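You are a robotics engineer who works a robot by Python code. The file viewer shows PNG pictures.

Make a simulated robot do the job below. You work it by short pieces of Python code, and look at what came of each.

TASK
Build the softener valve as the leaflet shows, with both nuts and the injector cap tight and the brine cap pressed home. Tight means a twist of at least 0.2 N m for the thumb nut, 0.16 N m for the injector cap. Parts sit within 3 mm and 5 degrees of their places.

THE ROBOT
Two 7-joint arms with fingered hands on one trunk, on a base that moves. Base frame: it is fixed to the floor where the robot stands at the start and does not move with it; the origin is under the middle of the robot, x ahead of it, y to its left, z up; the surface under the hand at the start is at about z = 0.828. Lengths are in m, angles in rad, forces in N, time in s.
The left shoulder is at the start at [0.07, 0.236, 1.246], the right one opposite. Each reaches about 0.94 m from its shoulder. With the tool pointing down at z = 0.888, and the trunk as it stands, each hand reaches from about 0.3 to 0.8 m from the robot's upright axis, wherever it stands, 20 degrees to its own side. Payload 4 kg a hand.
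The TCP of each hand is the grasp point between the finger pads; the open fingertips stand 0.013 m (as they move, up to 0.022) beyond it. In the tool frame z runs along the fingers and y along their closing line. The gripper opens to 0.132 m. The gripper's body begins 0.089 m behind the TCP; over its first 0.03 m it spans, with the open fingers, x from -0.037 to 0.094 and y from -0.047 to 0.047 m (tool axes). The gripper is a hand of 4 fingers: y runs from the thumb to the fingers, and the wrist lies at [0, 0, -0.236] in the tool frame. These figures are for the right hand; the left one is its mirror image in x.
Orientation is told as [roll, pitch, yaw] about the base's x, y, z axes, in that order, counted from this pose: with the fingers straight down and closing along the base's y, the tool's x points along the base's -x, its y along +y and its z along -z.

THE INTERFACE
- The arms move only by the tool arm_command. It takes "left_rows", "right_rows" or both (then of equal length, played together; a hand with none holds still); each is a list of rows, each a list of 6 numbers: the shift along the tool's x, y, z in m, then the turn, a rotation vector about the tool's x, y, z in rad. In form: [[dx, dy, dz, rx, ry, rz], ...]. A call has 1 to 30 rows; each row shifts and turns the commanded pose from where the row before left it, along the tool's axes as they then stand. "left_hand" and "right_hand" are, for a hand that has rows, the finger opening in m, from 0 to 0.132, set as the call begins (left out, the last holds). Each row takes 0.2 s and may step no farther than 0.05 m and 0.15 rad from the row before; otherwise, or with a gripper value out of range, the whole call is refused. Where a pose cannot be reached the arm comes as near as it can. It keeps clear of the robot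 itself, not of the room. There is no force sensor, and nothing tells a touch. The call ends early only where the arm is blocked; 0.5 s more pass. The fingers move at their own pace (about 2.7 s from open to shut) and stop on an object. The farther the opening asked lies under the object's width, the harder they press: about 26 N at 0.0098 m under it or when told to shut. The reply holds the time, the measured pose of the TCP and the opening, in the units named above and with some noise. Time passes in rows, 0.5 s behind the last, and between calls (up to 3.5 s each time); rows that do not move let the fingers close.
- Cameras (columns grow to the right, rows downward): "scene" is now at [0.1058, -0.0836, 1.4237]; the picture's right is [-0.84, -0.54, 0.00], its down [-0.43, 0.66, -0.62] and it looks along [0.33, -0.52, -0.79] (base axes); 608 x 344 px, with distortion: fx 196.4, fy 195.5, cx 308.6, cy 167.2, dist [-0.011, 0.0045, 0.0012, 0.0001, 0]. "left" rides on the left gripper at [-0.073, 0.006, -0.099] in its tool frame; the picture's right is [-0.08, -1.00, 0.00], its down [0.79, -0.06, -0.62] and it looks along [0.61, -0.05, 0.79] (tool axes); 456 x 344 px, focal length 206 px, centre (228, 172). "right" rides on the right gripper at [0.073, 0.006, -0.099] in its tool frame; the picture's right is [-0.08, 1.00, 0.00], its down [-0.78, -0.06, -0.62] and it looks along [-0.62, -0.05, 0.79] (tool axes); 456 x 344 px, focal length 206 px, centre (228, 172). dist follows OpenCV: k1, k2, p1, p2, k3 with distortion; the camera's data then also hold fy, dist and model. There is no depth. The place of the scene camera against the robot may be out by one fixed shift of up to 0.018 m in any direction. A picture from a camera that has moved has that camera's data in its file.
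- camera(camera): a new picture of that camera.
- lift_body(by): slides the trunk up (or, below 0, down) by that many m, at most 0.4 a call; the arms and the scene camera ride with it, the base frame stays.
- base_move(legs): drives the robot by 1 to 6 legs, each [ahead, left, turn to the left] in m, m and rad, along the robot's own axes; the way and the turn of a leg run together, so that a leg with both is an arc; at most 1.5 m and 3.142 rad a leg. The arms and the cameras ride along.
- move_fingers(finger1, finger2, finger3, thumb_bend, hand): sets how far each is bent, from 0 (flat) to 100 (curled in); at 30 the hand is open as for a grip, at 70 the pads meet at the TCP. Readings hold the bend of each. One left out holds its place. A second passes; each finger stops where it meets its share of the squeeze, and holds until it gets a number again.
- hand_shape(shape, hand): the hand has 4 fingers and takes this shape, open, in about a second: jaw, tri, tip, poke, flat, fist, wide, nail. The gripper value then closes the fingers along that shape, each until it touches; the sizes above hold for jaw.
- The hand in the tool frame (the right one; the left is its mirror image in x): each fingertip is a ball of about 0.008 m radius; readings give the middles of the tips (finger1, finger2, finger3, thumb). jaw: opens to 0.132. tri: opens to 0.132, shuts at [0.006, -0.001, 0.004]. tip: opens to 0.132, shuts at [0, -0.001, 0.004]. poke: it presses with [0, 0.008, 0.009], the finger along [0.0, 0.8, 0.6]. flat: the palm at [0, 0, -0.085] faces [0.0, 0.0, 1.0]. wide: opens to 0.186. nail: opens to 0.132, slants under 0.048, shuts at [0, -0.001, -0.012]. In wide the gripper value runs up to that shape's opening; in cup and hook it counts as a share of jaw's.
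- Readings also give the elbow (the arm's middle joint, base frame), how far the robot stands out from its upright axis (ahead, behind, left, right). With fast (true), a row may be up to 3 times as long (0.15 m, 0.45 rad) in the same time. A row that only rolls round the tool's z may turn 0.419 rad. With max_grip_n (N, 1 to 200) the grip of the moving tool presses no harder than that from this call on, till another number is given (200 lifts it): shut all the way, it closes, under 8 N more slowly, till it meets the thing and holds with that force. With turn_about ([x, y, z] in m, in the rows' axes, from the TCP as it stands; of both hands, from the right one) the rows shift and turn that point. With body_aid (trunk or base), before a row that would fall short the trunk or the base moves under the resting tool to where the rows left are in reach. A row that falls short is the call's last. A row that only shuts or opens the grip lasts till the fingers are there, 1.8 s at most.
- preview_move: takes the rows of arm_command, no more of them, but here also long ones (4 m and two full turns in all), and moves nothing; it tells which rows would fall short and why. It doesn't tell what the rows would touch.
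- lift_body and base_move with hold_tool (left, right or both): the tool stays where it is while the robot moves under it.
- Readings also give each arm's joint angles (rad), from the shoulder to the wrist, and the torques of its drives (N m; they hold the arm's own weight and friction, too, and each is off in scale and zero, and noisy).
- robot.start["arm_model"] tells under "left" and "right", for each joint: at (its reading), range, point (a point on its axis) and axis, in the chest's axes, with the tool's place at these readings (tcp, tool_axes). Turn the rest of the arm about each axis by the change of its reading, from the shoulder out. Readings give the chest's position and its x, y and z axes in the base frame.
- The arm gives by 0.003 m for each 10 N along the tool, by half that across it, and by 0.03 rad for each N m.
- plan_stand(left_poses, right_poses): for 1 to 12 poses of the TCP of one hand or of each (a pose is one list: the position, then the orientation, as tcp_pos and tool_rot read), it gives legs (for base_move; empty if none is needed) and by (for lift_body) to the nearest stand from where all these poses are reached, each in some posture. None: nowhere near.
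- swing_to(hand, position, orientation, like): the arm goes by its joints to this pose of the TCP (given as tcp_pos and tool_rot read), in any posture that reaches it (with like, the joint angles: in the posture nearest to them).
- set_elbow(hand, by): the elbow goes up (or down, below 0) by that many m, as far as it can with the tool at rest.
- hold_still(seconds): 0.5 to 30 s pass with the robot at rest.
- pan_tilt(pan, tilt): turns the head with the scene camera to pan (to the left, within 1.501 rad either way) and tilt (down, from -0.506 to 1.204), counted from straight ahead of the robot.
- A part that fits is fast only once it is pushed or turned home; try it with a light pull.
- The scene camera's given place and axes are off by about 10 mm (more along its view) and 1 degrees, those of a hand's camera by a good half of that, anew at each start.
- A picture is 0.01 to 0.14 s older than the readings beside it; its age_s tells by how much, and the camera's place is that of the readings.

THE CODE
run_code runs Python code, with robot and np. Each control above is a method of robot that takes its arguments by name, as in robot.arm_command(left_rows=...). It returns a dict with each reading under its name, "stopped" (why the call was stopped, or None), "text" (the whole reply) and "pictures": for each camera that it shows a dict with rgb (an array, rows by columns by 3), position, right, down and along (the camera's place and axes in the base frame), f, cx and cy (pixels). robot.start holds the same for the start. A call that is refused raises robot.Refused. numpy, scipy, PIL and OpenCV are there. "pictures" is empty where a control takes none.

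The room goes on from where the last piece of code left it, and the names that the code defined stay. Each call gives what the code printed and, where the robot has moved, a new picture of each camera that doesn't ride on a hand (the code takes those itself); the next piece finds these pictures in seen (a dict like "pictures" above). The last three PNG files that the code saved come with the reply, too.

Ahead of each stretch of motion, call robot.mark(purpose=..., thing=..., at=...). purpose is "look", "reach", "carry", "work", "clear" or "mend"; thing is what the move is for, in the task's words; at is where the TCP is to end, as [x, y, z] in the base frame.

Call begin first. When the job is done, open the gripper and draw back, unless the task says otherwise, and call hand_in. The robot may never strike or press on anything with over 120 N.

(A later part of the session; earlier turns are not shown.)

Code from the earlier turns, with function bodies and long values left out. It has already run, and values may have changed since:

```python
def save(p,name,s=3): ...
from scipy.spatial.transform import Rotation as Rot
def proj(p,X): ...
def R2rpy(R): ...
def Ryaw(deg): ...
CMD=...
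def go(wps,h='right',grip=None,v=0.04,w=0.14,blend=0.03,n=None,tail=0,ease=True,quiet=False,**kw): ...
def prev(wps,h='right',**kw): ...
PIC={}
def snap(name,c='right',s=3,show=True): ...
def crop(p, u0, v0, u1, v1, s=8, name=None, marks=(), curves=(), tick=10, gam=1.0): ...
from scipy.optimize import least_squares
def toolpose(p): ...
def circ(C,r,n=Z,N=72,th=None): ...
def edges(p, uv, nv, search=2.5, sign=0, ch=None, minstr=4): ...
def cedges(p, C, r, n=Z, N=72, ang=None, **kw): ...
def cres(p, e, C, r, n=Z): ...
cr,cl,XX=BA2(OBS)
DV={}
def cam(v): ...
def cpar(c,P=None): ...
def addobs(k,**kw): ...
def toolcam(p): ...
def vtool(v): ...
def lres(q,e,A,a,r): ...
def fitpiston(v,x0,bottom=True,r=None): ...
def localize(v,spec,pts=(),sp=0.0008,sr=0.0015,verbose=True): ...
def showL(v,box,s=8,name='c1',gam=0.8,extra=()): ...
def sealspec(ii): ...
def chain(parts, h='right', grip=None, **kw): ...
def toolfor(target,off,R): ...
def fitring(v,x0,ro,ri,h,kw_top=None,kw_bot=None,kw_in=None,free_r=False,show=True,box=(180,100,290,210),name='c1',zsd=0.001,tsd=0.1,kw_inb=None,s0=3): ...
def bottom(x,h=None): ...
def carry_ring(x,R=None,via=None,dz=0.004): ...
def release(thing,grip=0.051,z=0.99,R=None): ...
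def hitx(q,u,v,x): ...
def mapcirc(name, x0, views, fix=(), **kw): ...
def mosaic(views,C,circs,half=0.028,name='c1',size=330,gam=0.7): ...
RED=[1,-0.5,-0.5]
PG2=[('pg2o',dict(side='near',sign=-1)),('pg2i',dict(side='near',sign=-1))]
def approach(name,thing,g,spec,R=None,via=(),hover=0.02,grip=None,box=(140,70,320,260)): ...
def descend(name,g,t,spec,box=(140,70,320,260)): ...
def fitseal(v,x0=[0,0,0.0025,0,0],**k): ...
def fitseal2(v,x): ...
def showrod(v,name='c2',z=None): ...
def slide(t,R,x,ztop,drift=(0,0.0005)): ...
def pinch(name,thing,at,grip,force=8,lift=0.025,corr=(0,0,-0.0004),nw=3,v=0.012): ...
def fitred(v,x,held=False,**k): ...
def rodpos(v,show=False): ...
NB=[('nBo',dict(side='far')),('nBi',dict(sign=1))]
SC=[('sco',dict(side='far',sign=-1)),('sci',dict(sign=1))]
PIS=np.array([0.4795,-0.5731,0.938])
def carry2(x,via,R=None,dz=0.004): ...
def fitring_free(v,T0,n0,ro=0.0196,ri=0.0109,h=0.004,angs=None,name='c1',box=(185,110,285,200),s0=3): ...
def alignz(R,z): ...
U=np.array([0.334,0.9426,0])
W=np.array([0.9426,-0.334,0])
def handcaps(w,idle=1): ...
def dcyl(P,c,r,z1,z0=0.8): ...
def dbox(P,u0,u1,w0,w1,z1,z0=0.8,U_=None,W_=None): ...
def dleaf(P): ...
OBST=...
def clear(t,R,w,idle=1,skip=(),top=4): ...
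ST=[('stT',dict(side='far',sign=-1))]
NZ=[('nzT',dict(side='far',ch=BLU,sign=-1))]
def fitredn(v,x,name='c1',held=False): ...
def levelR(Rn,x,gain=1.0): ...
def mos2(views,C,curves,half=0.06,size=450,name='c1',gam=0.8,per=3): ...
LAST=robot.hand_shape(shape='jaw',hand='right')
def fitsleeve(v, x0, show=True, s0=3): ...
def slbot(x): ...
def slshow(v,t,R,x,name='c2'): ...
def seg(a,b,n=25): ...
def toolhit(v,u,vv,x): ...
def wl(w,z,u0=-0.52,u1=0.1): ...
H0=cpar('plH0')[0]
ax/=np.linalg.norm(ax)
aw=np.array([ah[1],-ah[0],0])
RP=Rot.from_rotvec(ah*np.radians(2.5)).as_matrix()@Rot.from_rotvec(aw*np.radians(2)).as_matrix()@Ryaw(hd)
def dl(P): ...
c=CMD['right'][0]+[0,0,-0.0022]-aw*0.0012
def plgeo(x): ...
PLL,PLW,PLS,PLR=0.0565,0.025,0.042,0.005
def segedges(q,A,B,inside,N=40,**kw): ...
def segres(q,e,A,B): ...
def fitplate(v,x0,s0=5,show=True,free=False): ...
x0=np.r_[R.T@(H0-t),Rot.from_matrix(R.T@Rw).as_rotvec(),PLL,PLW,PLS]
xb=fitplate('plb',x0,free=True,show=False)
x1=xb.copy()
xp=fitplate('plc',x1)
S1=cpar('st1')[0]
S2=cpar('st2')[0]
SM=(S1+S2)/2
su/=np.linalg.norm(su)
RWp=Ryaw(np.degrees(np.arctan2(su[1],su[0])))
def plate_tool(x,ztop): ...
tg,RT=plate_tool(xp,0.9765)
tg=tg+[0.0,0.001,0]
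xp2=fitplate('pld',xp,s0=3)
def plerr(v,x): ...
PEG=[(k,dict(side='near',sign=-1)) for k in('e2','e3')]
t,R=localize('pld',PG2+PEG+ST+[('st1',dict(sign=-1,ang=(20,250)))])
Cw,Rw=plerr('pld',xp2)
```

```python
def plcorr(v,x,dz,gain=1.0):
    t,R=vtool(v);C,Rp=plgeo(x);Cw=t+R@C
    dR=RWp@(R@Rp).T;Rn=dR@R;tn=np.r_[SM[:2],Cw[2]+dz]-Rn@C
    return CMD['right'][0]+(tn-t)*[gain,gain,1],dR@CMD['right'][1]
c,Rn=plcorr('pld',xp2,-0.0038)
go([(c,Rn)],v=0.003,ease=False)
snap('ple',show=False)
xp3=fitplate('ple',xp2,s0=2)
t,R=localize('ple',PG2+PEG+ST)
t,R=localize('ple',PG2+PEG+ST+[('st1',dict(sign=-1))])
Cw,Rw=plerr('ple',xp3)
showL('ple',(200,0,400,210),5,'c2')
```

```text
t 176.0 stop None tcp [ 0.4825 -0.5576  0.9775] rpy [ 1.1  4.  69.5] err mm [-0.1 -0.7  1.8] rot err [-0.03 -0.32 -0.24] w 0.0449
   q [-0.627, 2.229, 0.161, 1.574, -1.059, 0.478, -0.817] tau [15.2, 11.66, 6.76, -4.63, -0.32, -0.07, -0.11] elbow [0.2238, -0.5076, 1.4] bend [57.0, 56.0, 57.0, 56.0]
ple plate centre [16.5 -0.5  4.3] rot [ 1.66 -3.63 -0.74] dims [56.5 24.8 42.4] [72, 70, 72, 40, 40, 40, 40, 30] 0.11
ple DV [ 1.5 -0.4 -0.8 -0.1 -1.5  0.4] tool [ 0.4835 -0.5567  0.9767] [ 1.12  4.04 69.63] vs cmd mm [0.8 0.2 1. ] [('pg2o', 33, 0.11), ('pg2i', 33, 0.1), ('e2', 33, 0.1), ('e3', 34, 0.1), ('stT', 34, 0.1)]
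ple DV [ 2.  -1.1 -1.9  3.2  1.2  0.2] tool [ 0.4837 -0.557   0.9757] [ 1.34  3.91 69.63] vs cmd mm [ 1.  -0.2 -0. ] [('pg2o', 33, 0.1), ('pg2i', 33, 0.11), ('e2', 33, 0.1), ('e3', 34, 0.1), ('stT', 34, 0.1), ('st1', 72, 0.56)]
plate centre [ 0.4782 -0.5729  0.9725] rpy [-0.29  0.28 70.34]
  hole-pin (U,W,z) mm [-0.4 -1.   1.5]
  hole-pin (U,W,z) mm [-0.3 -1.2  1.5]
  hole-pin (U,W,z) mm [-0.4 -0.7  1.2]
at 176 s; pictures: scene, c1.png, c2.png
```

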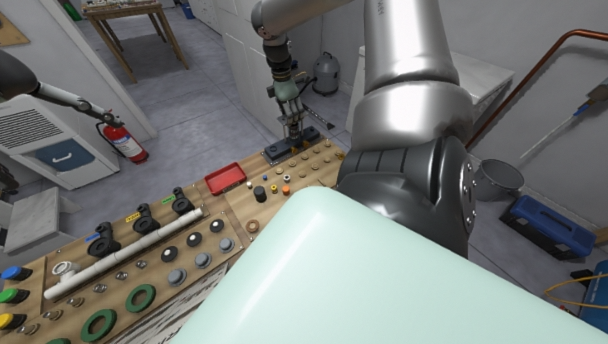

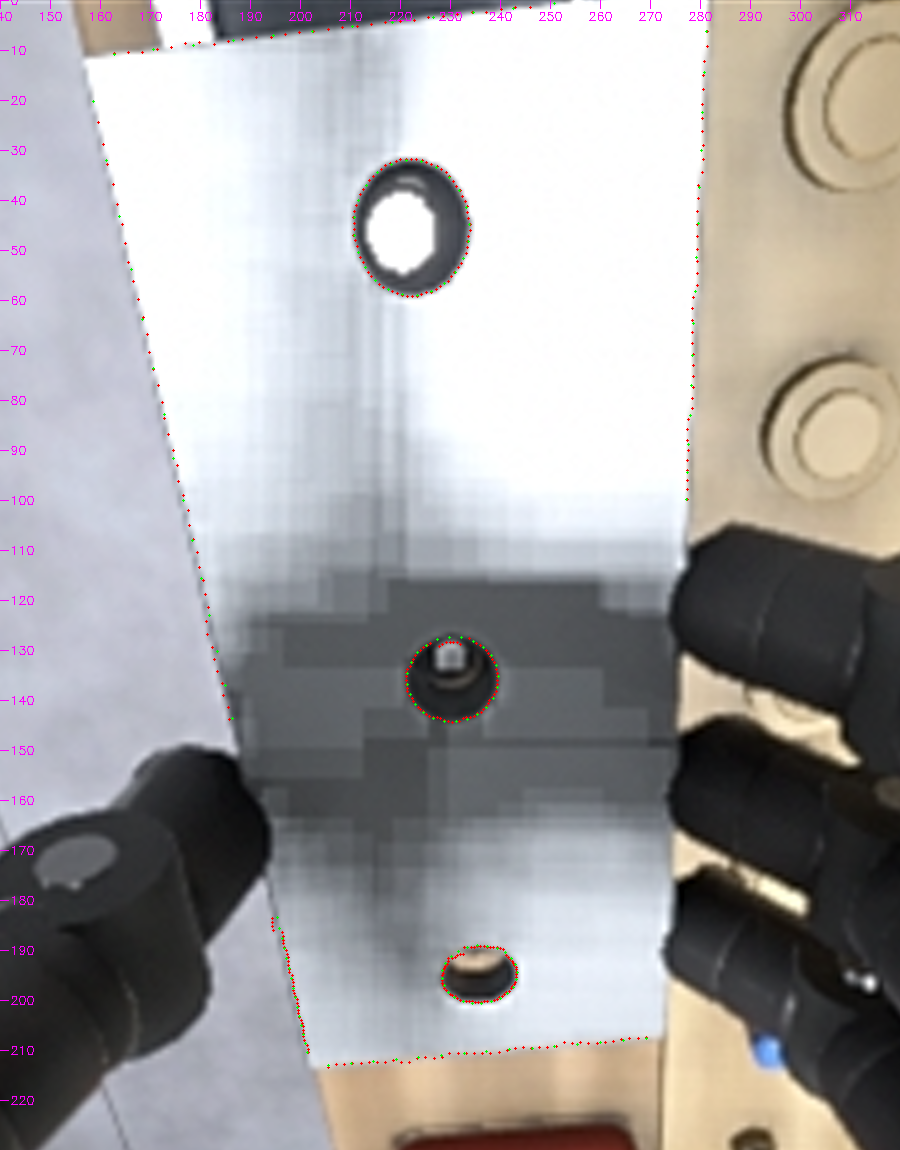

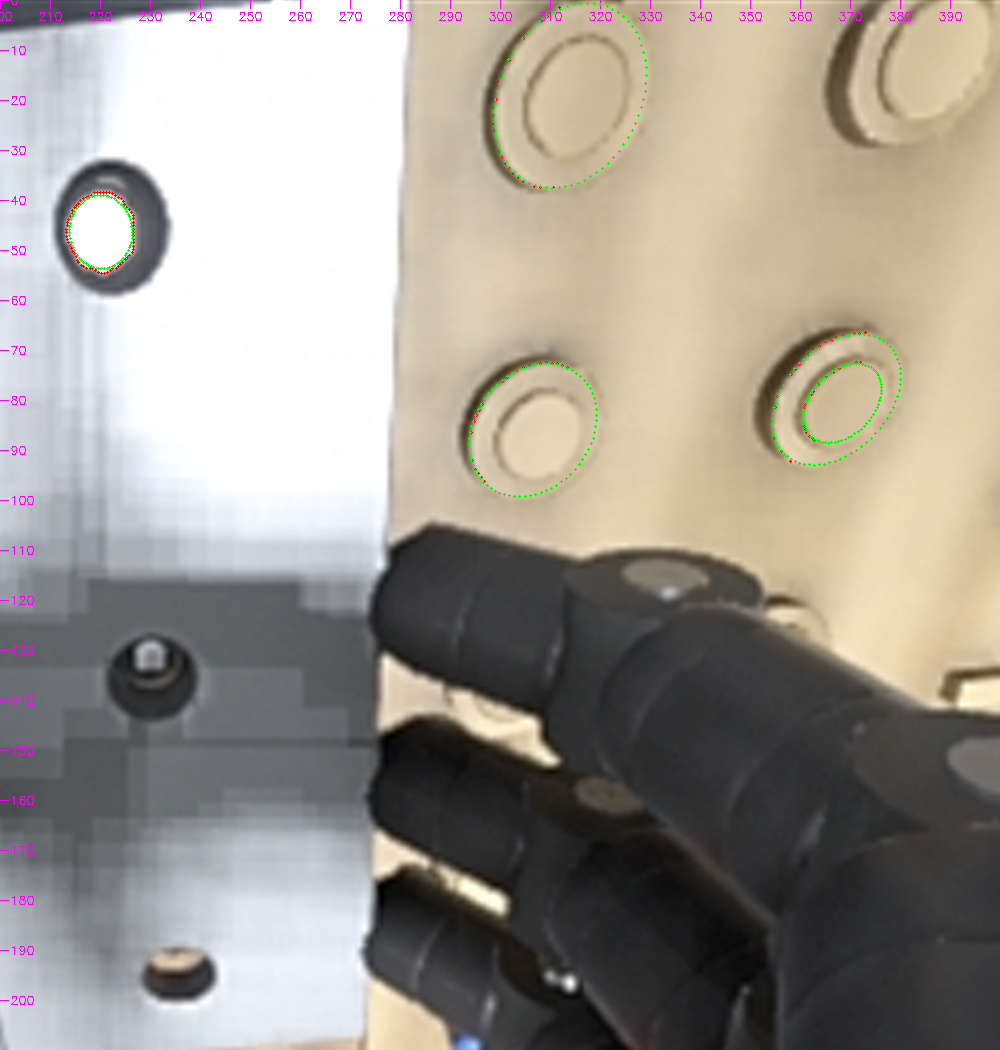

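```python
c=CMD['right'][0]+W*0.0006+U*0.0003;Rn=CMD['right'][1]
go([(c+[0,0,-0.0015],Rn),(c+[0,0,-0.012],Rn)],v=0.004,ease=False,blend=0)
snap('plf',show=False);print(LAST['right_fingertips'])
xp4=fitplate('plf',xp3,s0=2)
t,R=localize('plf',PG2+PEG+ST+[('st1',dict())])
Cw,Rw=plerr('plf',xp4)
```

```text
t 177.2 stop None tcp [ 0.4838 -0.5578  0.9654] rpy [ 1.3  4.1 69.4] err mm [ 0.5 -1.   1.7] rot err [-0.01 -0.09 -0.31] w 0.0449
   q [-0.66, 2.225, 0.169, 1.569, -1.037, 0.466, -0.808] tau [14.84, 11.59, 7.25, -4.45, -0.2, -0.15, -0.11] elbow [0.2271, -0.5097, 1.3959] bend [57.0, 56.0, 57.0, 56.0]
[[0.0237, 0.03, 0.0057], [0.0002, 0.031, 0.005], [-0.0228, 0.03, 0.0051], [0.0004, -0.0322, 0.0028]]
plf plate centre [16.6 -0.5  4. ] rot [ 1.47 -3.45 -0.77] dims [56.4  24.79 42.4 ] [72, 61, 71, 40, 40, 39, 40, 30] 0.1
plf DV [ 0.8  0.4 -0.3  3.6  1.8  1.2] tool [ 0.4849 -0.5566  0.9639] [ 1.43  3.89 69.64] vs cmd mm [1.6 0.2 0.2] [('pg2o', 33, 0.11), ('pg2i', 33, 0.1), ('e2', 29, 0.21), ('e3', 34, 0.1), ('stT', 34, 0.2), ('st1', 72, 0.59)]
plate centre [ 0.4794 -0.5725  0.9611] rpy [-0.01  0.43 70.37]
  hole-pin (U,W,z) mm [ 0.4 -0.1 -9.8]
  hole-pin (U,W,z) mm [ 0.5 -0.3 -9.9]
  hole-pin (U,W,z) mm [  0.4   0.2 -10.3]
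at 177 s; pictures: scene, c1.png
```

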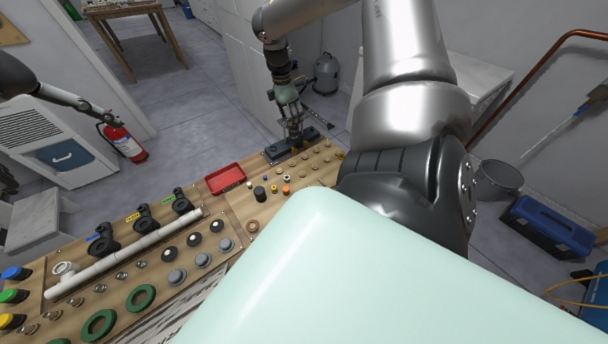

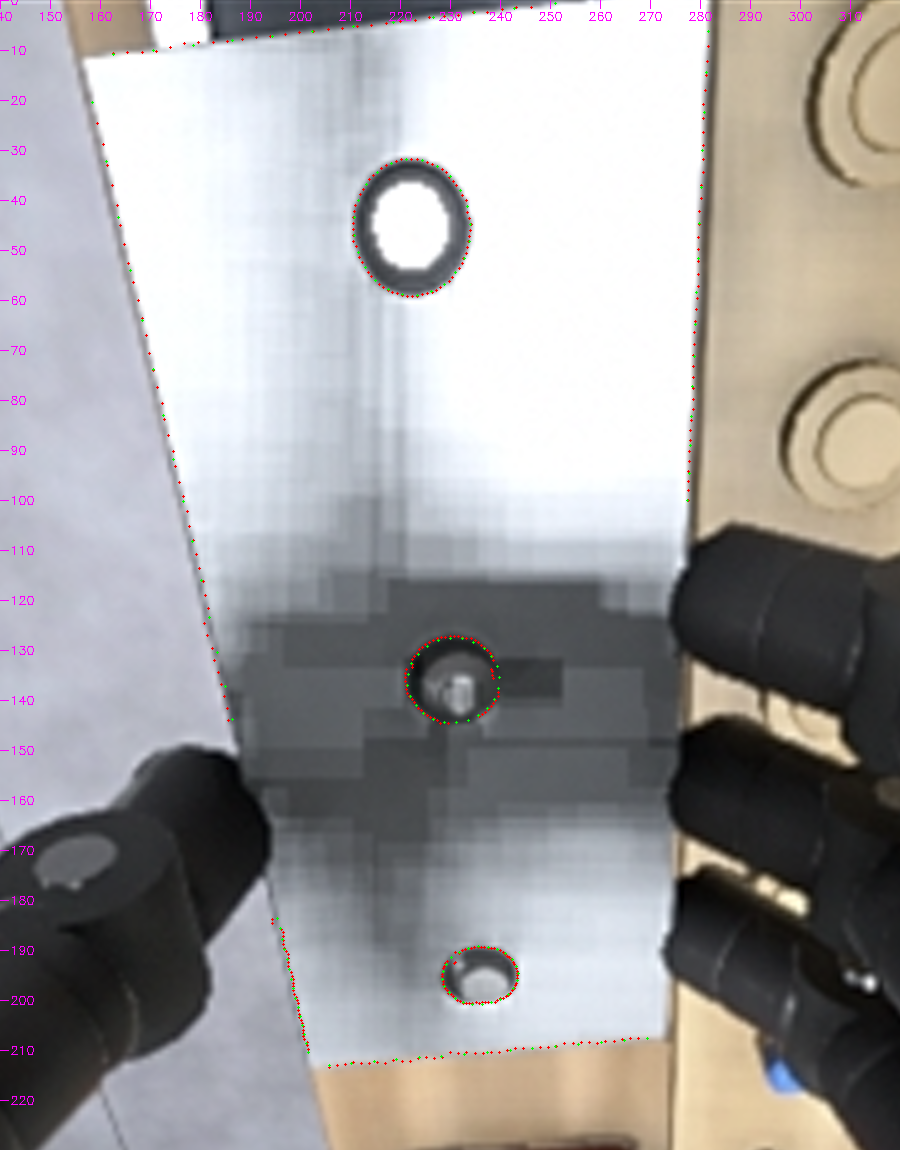

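```python
c=CMD['right'][0]-U*0.0004
go([(c+[0,0,-0.017],Rn)],v=0.005,ease=False,blend=0)
snap('plg',show=False);print(LAST['right_fingertips'])
xp5=fitplate('plg',xp4,s0=2)
t,R=localize('plg',PG2+PEG+[('st1',dict()),('st2',dict())])
Cw,Rw=plerr('plg',xp5)
snap('plg_s','scene',show=False);crop(PIC['plg_s'],270,95,325,160,14,'c2')
```

```text
t 178.2 stop None tcp [ 0.4837 -0.5575  0.9495] rpy [ 1.3  4.1 69.6] err mm [ 0.5 -0.4  2.8] rot err [-0.01 -0.09 -0.2 ] w 0.0449
   q [-0.693, 2.217, 0.175, 1.569, -1.011, 0.445, -0.798] tau [12.65, 10.19, 5.68, -3.35, -0.02, 0.0, 0.0] elbow [0.2288, -0.5092, 1.3916] bend [57.0, 56.0, 57.0, 56.0]
[[0.0237, 0.03, 0.0057], [0.0002, 0.031, 0.005], [-0.0228, 0.03, 0.0051], [0.0004, -0.0322, 0.0028]]
plg plate centre [16.6 -0.6  4.1] rot [ 1.88 -3.55 -0.79] dims [56.4  24.81 42.4 ] [67, 54, 51, 40, 40, 40, 37, 30] 0.2
plg DV [ 0.3  0.7  2.4  1.1 -1.8 -1.5] tool [ 0.4842 -0.5562  0.9512] [ 1.27  3.94 69.62] vs cmd mm [1.  0.9 4.5] [('pg2o', 33, 0.11), ('pg2i', 33, 0.09), ('e2', 28, 0.2), ('e3', 34, 0.1), ('st1', 72, 0.64), ('st2', 64, 0.17)]
plate centre [ 0.4787 -0.5722  0.9482] rpy [-0.58  0.39 70.38]
  hole-pin (U,W,z) mm [  0.5  -0.7 -22.7]
  hole-pin (U,W,z) mm [  0.6  -1.  -22.8]
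  hole-pin (U,W,z) mm [  0.5  -0.5 -23.2]
at 178 s; pictures: scene, c1.png, c2.png
```

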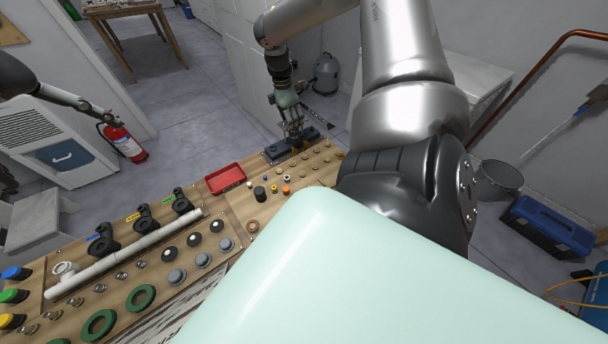

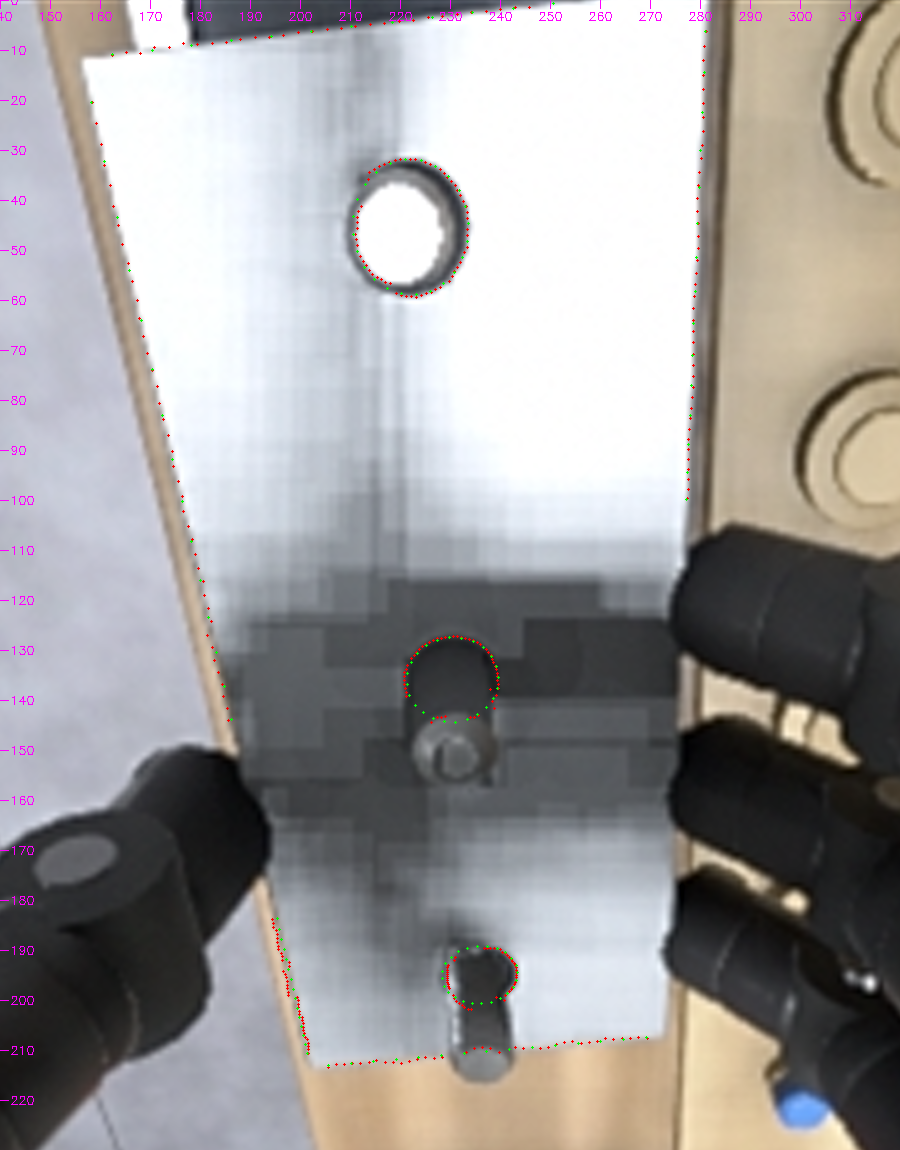

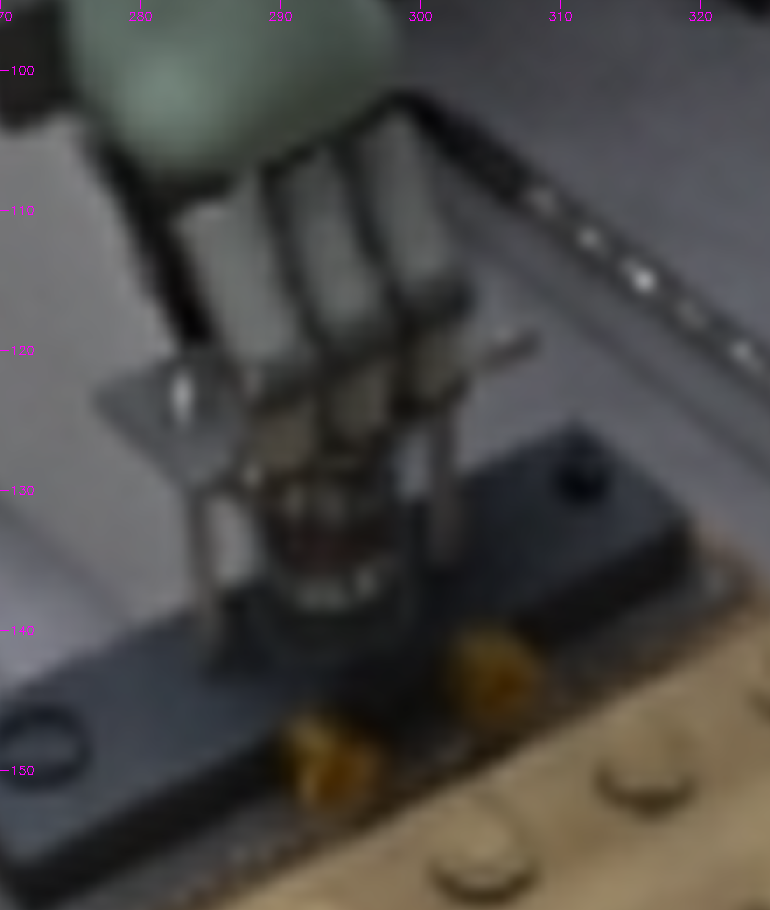

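```python
NBc=cpar('nBo')[0];NAc=cpar('nAo')[0];print(NBc,NAc,cpar('nAo'),cpar('nAi'))
OBST.pop('sleeve',None)
OBST['plate']=lambda P:np.where(P[:,2]>0.93,dbox(P,SM@U-0.057,SM@U+0.057,SM@W-0.025,SM@W+0.025,0.947),1)
OBST['rod']=lambda P:dcyl(P,PIS,0.004,0.965)
OBST['stack']=lambda P:dcyl(P,PIS,0.0245,0.94)
OBST['peg1']=lambda P:dcyl(P,[0.2954,-0.6257],0.0135,0.835)
OBST['socket']=lambda P:dcyl(P,[0.2276,-0.6014],0.016,0.84)
for nm,C in [('nutB',NBc),('nutA',NAc)]:
    for yaw in range(-60,220,20):
        print(nm,yaw,clear(np.r_[C[:2],0.8425],Ryaw(yaw),0.038,idle=1,skip=(nm,),top=2),clear(np.r_[C[:2],0.8425],Ryaw(yaw),0.026,idle=25,skip=(nm,),top=1))
mos2(['pla','plb','w2a','w2b','r1b','s3b'],NBc-[0,0,0.005],[circ(NBc,0.0134),circ(NBc-[0,0,0.007],0.0134),circ(np.r_[NBc[:2],0.8275],0.008)],half=0.025,size=450)
mos2(['p1','p2','w1a','w1b','s1b','s2b'],NAc-[0,0,0.005],[circ(NAc,0.0134),circ(NAc-[0,0,0.007],0.0134),circ(np.r_[NAc[:2],0.8275],0.008)],half=0.03,size=450,name='c2')
```

```text
[ 0.3118 -0.3568  0.841 ] [ 0.273  -0.6091  0.8405] (array([ 0.273 , -0.6091,  0.8405]), np.float64(0.013180583770988808)) (array([ 0.273 , -0.6091,  0.8405]), np.float64(0.004569494296520086))
nutB -60 [(-0.0, 'throat', 'f3'), (1.0, 'black', 'f1')] [(-13.0, 'throat', 'f3')]
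nutB -40 [(-6.4, 'black', 'f3'), (4.8, 'leaflet', 'palm')] [(4.8, 'leaflet', 'palm')]
nutB -20 [(11.2, 'leaflet', 'palm'), (24.3, 'orange', 'f2')] [(11.2, 'leaflet', 'palm')]
nutB 0 [(-4.4, 'leaflet', 'f1'), (32.6, 'orange', 'th')] [(-4.8, 'leaflet', 'f1')]
nutB 20 [(-27.9, 'leaflet', 'f1'), (23.4, 'orange', 'th')] [(-22.3, 'leaflet', 'f1')]
nutB 40 [(-42.7, 'leaflet', 'f1'), (11.6, 'orange', 'th')] [(-32.6, 'leaflet', 'f1')]
nutB 60 [(-47.0, 'leaflet', 'f1'), (-0.8, 'orange', 'th')] [(-34.4, 'leaflet', 'f1')]
nutB 80 [(-46.9, 'leaflet', 'f3'), (-10.8, 'orange', 'th')] [(-34.3, 'leaflet', 'f3')]
nutB 100 [(-43.2, 'leaflet', 'f3'), (-10.9, 'orange', 'th')] [(-32.8, 'leaflet', 'f3')]
nutB 120 [(-28.8, 'leaflet', 'f3'), (-1.1, 'orange', 'th')] [(-23.0, 'leaflet', 'f3')]
nutB 140 [(-5.7, 'leaflet', 'f3'), (11.4, 'orange', 'th')] [(-5.8, 'leaflet', 'f3')]
nutB 160 [(23.2, 'orange', 'th'), (23.6, 'leaflet', 'f3')] [(16.5, 'leaflet', 'f3')]
nutB 180 [(27.8, 'leaflet', 'th'), (32.5, 'orange', 'th')] [(29.6, 'leaflet', 'th')]
nutB 200 [(20.4, 'leaflet', 'th'), (23.0, 'screen', 'f1')] [(15.0, 'screen', 'f1')]
nutA -60 [(4.5, 'socket', 'th'), (8.8, 'peg1', 'f2')] [(6.1, 'socket', 'th')]
nutA -40 [(14.8, 'socket', 'th'), (16.3, 'peg1', 'f2')] [(12.6, 'peg1', 'f2')]
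nutA -20 [(11.2, 'peg1', 'th'), (24.4, 'socket', 'th')] [(8.0, 'peg1', 'th')]
nutA 0 [(3.1, 'peg1', 'th'), (25.4, 'socket', 'f2')] [(1.1, 'peg1', 'th')]
nutA 20 [(-4.7, 'peg1', 'th'), (13.8, 'leaflet', 'f1')] [(-5.0, 'peg1', 'th')]
nutA 40 [(-5.5, 'peg1', 'th'), (-1.0, 'leaflet', 'f1')] [(-5.5, 'peg1', 'th')]
nutA 60 [(-5.5, 'peg1', 'th'), (-3.5, 'socket', 'f2')] [(-5.5, 'peg1', 'th')]
nutA 80 [(-6.9, 'socket', 'f2'), (-5.5, 'peg1', 'th')] [(-5.5, 'peg1', 'th')]
nutA 100 [(-3.8, 'socket', 'f2'), (0.3, 'peg1', 'th')] [(-1.2, 'peg1', 'th')]
nutA 120 [(5.5, 'socket', 'f2'), (8.6, 'peg1', 'th')] [(5.8, 'peg1', 'th')]
nutA 140 [(15.9, 'socket', 'f2'), (16.1, 'peg1', 'th')] [(12.3, 'peg1', 'th')]
nutA 160 [(11.5, 'peg1', 'f2'), (25.0, 'socket', 'f2')] [(8.4, 'peg1', 'f2')]
nutA 180 [(3.4, 'peg1', 'f2'), (24.8, 'socket', 'th')] [(1.6, 'peg1', 'f2')]
nutA 200 [(-4.6, 'peg1', 'f2'), (15.2, 'socket', 'th')] [(-4.8, 'peg1', 'f2')]
at 178 s; pictures: c1.png, c2.png
```

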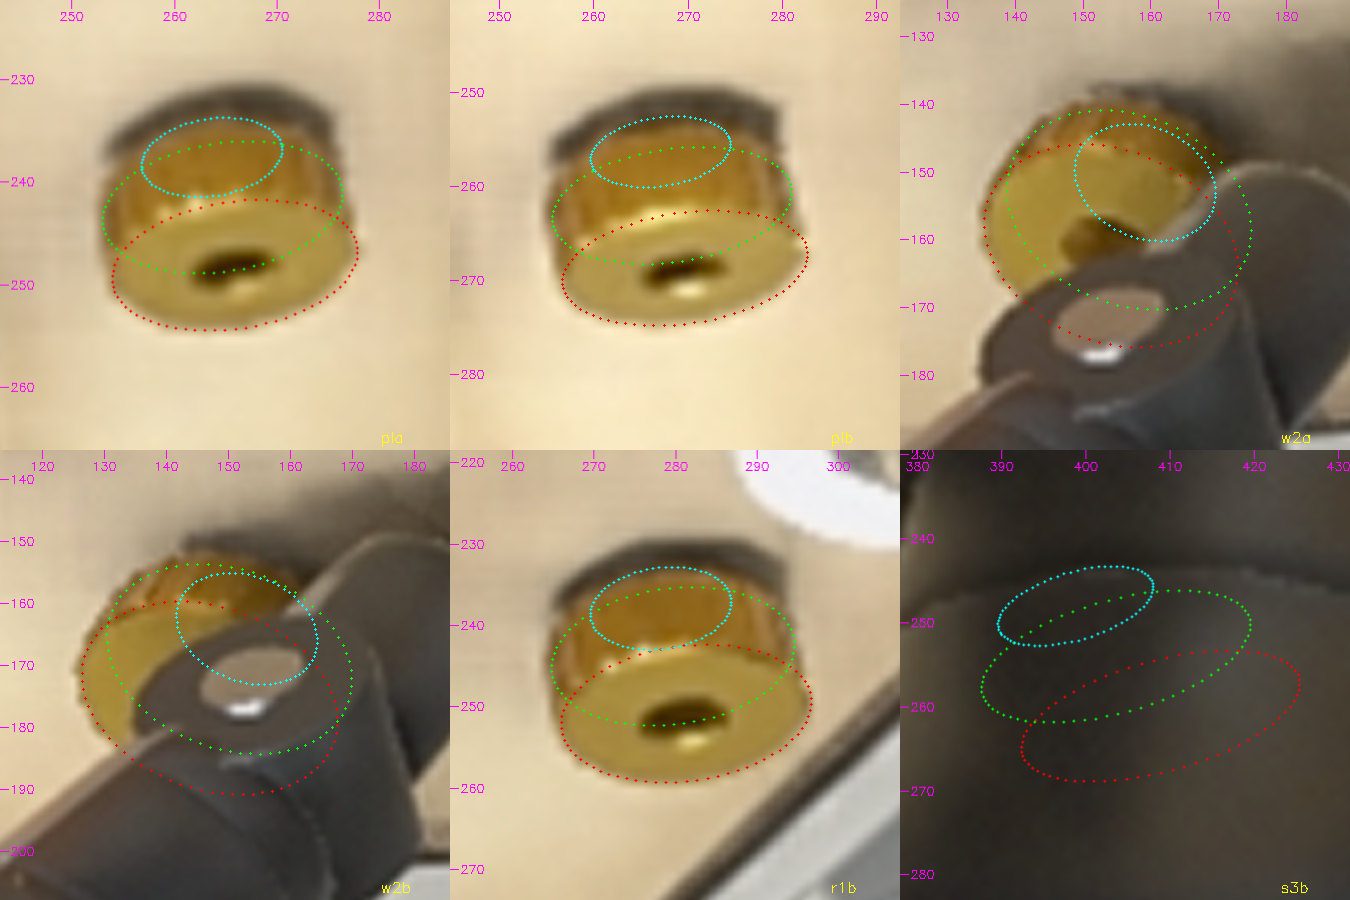

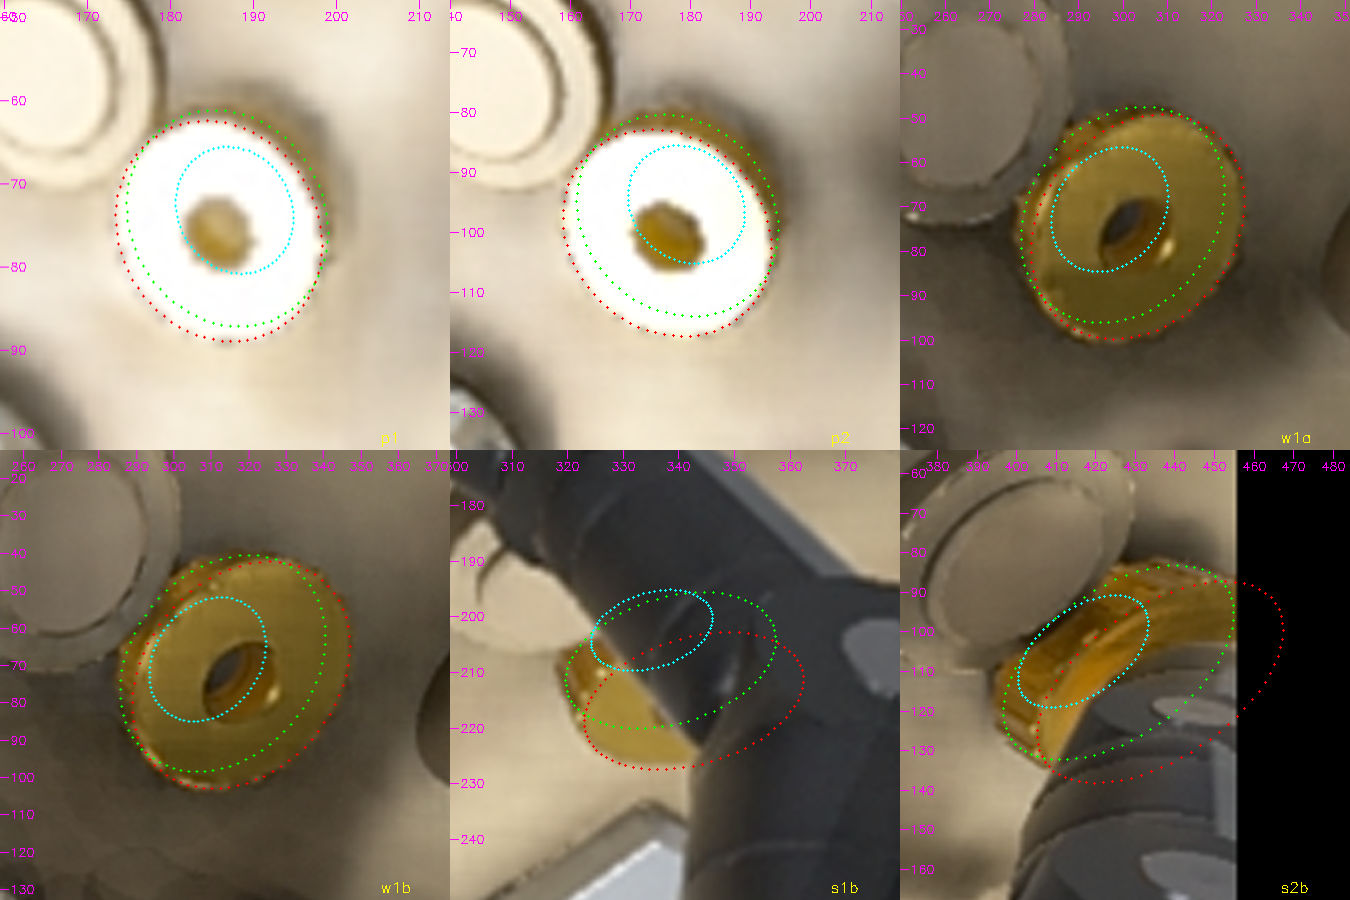

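```python
release('top plate',grip=0.062,z=0.995,R=Ryaw(78))
gN=np.r_[NBc[:2],0.8425]
robot.mark(purpose='reach',thing='thumb nut',at=[float(v) for v in gN])
LAST=robot.hand_shape(shape='tip',hand='right')
snap('plh',show=False);t,R=localize('plh',PG2+PEG+[('st1',dict()),('st2',dict())]+NZ)
save(PIC['plh'],'plh.png',3)
Y165=Ryaw(165)
prev([(np.array([0.40,-0.47,0.99]),Ryaw(115)),(gN+[0,0,0.07],Y165),(gN+[0,0,0.022],Y165)])
```

```text
t 180.5 stop None tcp [ 0.4832 -0.5599  0.9957] rpy [-0.1 -0.2 77.8] err mm [ 0.  -2.8  0.7] rot err [ 0.21 -0.1  -0.19] w 0.0615
   q [-0.534, 2.203, 0.106, 1.574, -1.035, 0.532, -0.995] tau [13.35, 13.96, 7.1, -4.94, -0.08, 0.08, -0.06] elbow [0.202, -0.5117, 1.408] bend [51.0, 51.0, 51.0, 51.0]
plh DV [ 0.6 -0.1 -0.1  0.  -0.1 -1.1] tool [ 0.4843 -0.5581  0.9954] [-0.16 -0.28 77.88] vs cmd mm [ 1.1 -1.   0.4] [('pg2o', 34, 0.1), ('pg2i', 34, 0.2), ('e2', 34, 0.1), ('e3', 34, 0.1), ('st1', 72, 0.59), ('st2', 68, 0.1), ('nzT', 34, 0.01)]
7 every row is in reach
right fingertips at the last pose, as now bent (base frame): [[0.309, -0.458, 0.873], [0.294, -0.428, 0.86], [0.265, -0.446, 0.874], [0.331, -0.288, 0.861]]
at 181 s; pictures: scene, plh.png
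```

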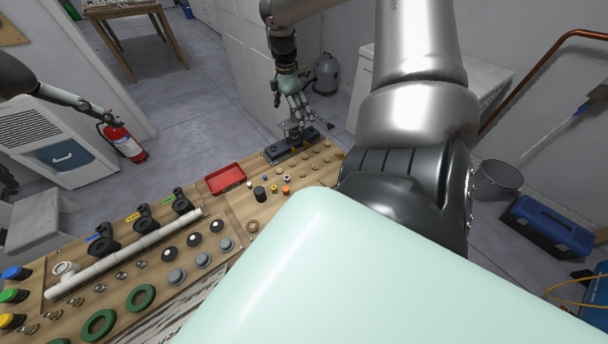

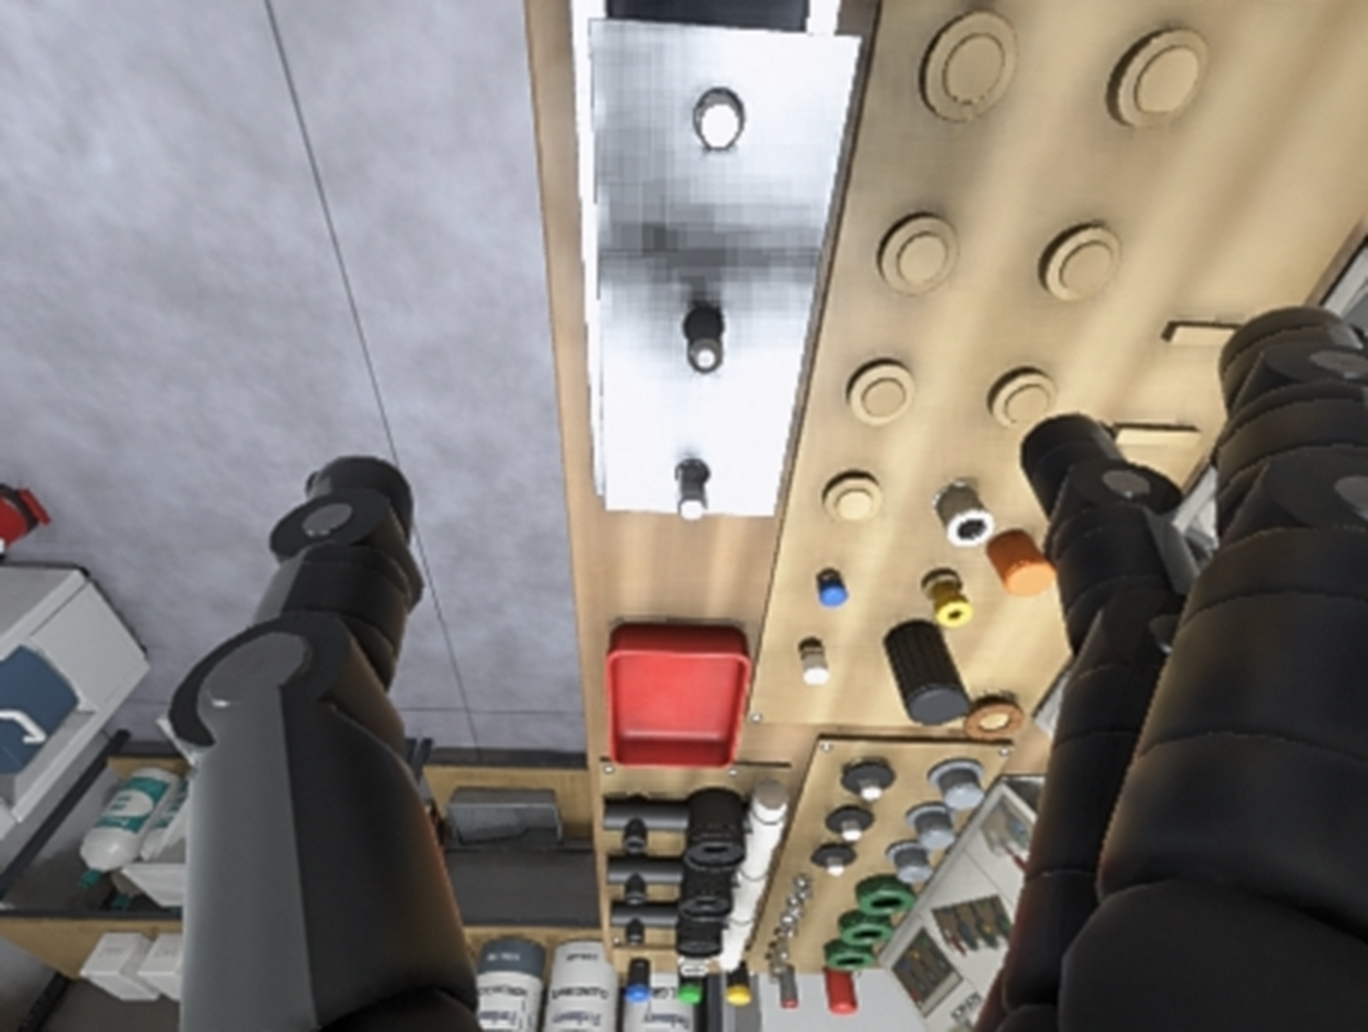

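```python
def fitplateW(v,x0=None,show=True,s0=3,name='c2',skip=()):
    q=cam(v);x=np.r_[SM[:2],0.947,0,0,0] if x0 is None else np.array(x0);xi=x.copy()
    def parts(x):
        Rp=Rot.from_rotvec(x[3:]).as_matrix()@RWp;L,Wd=0.0565,0.0249;P=lambda a,b:x[:3]+Rp@np.array([a,b,0])
        return [s for i,s in enumerate([(P(L*.95,Wd),P(-L*.95,Wd)),(P(L*.95,-Wd),P(-L*.95,-Wd)),(P(-L,Wd*.9),P(-L,-Wd*.9)),(P(L,Wd*.9),P(L,-Wd*.9))]) if i not in skip]
    for it in range(3):
        Ss=parts(x);ES=[segedges(q,a,b,x[:3],search=[s0,1.8,1.3][it]) for a,b in Ss]
        r=least_squares(lambda y:np.concatenate([segres(q,e,a,b) for e,(a,b) in zip(ES,parts(y)) if len(e)]+[(y-xi)/np.array([.002,.002,.003,.1,.1,.1])*0.3]),x,loss='cauchy',f_scale=0.3,x_scale=0.001);x=r.x
    print(v,'plate',x[:3],'tilt about U,W,z deg',np.round(np.degrees([x[3:]@U,x[3:]@W,x[5]]),2),[len(e) for e in ES],round(float(np.median(np.abs(r.fun))),2))
    if show:
        c=np.concatenate([proj(q,np.linspace(a,b,15)) for a,b in parts(x)]);lo=np.maximum(c.min(0)-12,0);hi=np.minimum(c.max(0)+12,[455,343])
        crop(PIC[v],lo[0],lo[1],hi[0],hi[1],5,name,curves=[np.concatenate(ES),c])
    return x
xw=fitplateW('plh')
go([(np.array([0.41,-0.48,0.99]),Ryaw(112)),(gN+[0.004,0,0.075],Y165),(gN+[0,0,0.022],Y165)],grip=0.040,v=0.04)
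snap('nba',show=False)
SPB=NB+[('orT',dict(side='far',ch=RED,sign=-1)),('thi',dict(sign=1))]+SC
t,R=localize('nba',SPB);print(np.round(R.T@(gN-t)*1e3,1),LAST['right_fingertips'])
showL('nba',(120,0,360,230),5)
```

```text
plh plate [ 0.4789 -0.5721  0.9477] tilt about U,W,z deg [ 0.28 -0.62 -0.11] [40, 38, 36, 39] 0.19
t 184.7 stop None tcp [ 0.3109 -0.3563  0.8656] rpy [ -0.2   0.  164.8] err mm [-0.9  0.5  1.1] rot err [ 0.17 -0.04 -0.22] w 0.0376
   q [-0.623, 2.126, 0.054, 2.431, -0.812, -0.138, -1.873] tau [9.04, 8.46, 5.28, 0.37, -0.01, -0.03, -0.12] elbow [0.2054, -0.5304, 1.378] bend [1.0, 58.0, 1.0, 58.0]
nba DV [  1.9   0.2  -2.1  -0.5   6.1 -15.1] tool [ 0.3134 -0.3544  0.8647] [ -0.18  -0.37 163.9 ] vs cmd mm [1.6 2.4 0.2] [('nBo', 33, 0.84), ('nBi', 66, 0.53), ('orT', 33, 0.19), ('thi', 29, 0.21)]
[-0.7  2.8 22.2] [[0.0233, 0.1021, -0.0111], [-0.0002, 0.0271, 0.0057], [-0.0226, 0.1027, -0.0126], [0.0, -0.0301, 0.0045]]
at 185 s; pictures: scene, c2.png, c1.png
```

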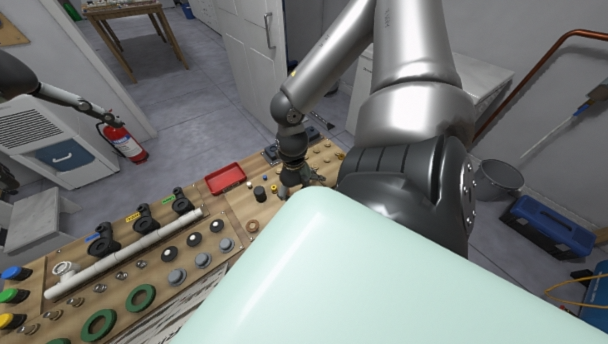

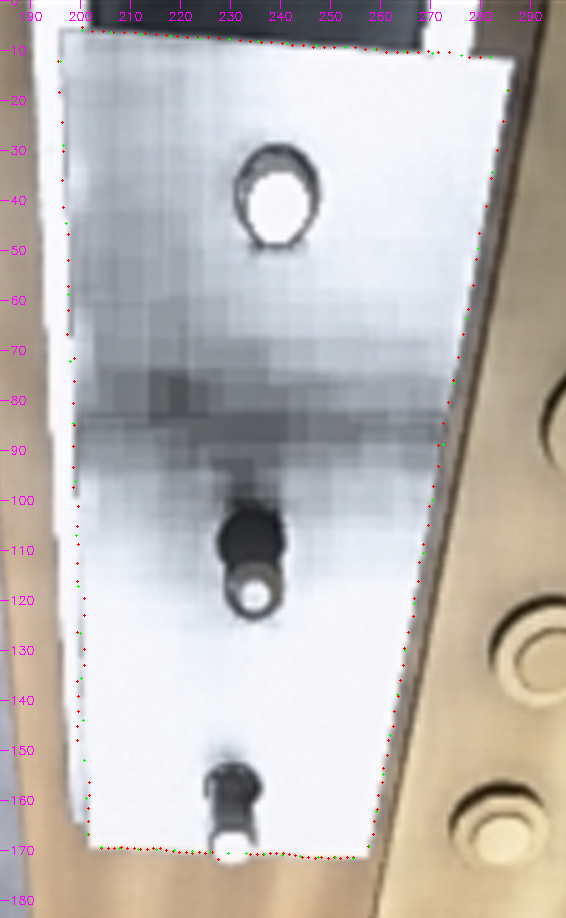

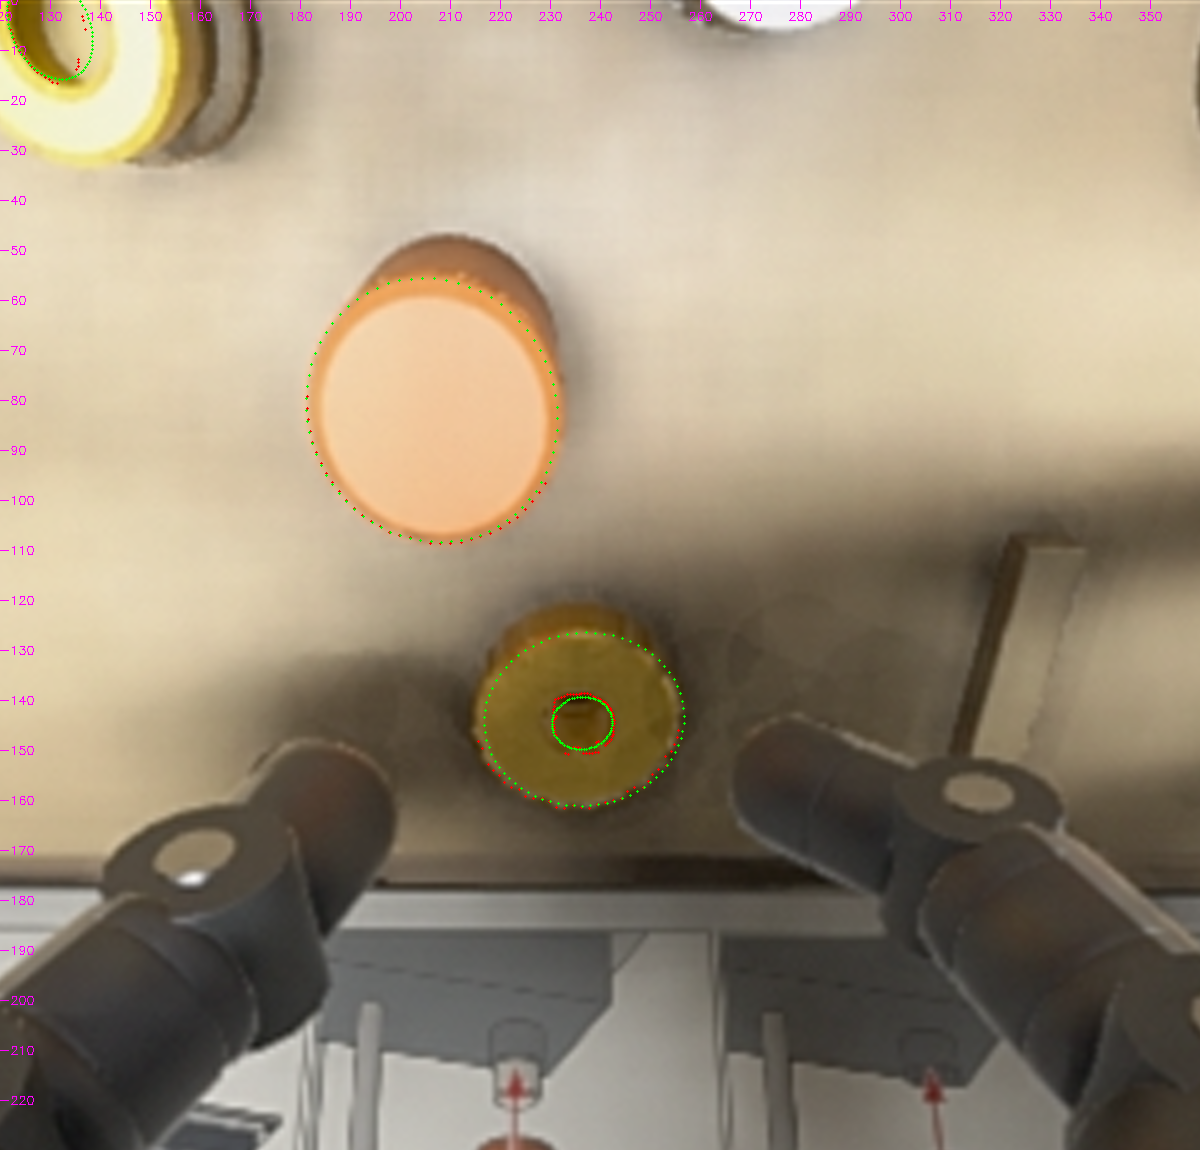

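```python
def fitnut(v,x0,zsd=0.0007,tsd=0.03,show=True,name='c1',s0=3,free=False,bot=True):
    q=toolcam(PIC[v]);x=np.r_[x0[:5],0.0135,0.0044,0.0095];xi=x.copy()
    def un(x):
        a=np.array([x[3],x[4],1.]);a/=np.linalg.norm(a);return x[:3],a,x[5],x[6],x[7]
    for it in range(4):
        T,a,Ro,Ri,H=un(x);s=[s0,2,1.3,1.3][it];kw=dict(search=s,ch=[0.5,0.5,-1],minstr=3)
        E=[cedges(q,T,Ro,a,ang=(10,170),sign=-1,**kw),cedges(q,T+a*H,Ro,a,ang=(200,340),sign=-1,**kw) if bot else np.zeros((0,2)),cedges(q,T,Ri,a,search=s,minstr=2.5,sign=1),cedges(q,T,Ro-0.0004,a,search=min(s,1.5),ang=(220,320),sign=-1,minstr=3)]
        def f(x):
            T,a,Ro,Ri,H=un(x)
            return np.concatenate([cres(q,E[0],T,Ro,a),cres(q,E[1],T+a*H,Ro,a),cres(q,E[2],T,Ri,a),cres(q,E[3],T,Ro-0.0004,a)*0.5,[(x[2]-xi[2])/zsd*.3,(x[3]-xi[3])/tsd*.3,(x[4]-xi[4])/tsd*.3],(x[5:]-xi[5:])/(0.001 if free else 0.0001)*0.5])
        r=least_squares(f,x,loss='cauchy',f_scale=0.3,x_scale=0.001);x=r.x
    T,a,Ro,Ri,H=un(x);print(v,'nut top',np.round(T*1e3,2),'tilt deg',np.round(np.degrees(a[:2]),1),'ro,ri,h',np.round(x[5:]*1e3,2),'n',[len(e) for e in E],'med',round(float(np.median(np.abs(r.fun))),2))
    if show:
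        c=proj(q,T);crop(PIC[v],c[0]-45,c[1]-45,c[0]+45,c[1]+45,10,name,gam=0.7,curves=[np.concatenate(E),np.concatenate([proj(q,circ(T,Ro,a,N=36)),proj(q,circ(T,Ri,a,N=24)),proj(q,circ(T+a*H,Ro,a,N=36))])])
    return x
t,R=toolpose(PIC['nba']);print(t)
xn=fitnut('nba',np.r_[0,0.002,t[2]-0.841,0,0],zsd=0.0002,tsd=0.002,free=True)
```

```text
[ 0.3117 -0.3556  0.8664]
nba nut top [-1.64  1.8  25.38] tilt deg [0.1 0. ] ro,ri,h [13.47  5.03  9.31] n [34, 22, 64, 16] med 0.2
at 185 s; pictures: c1.png
```

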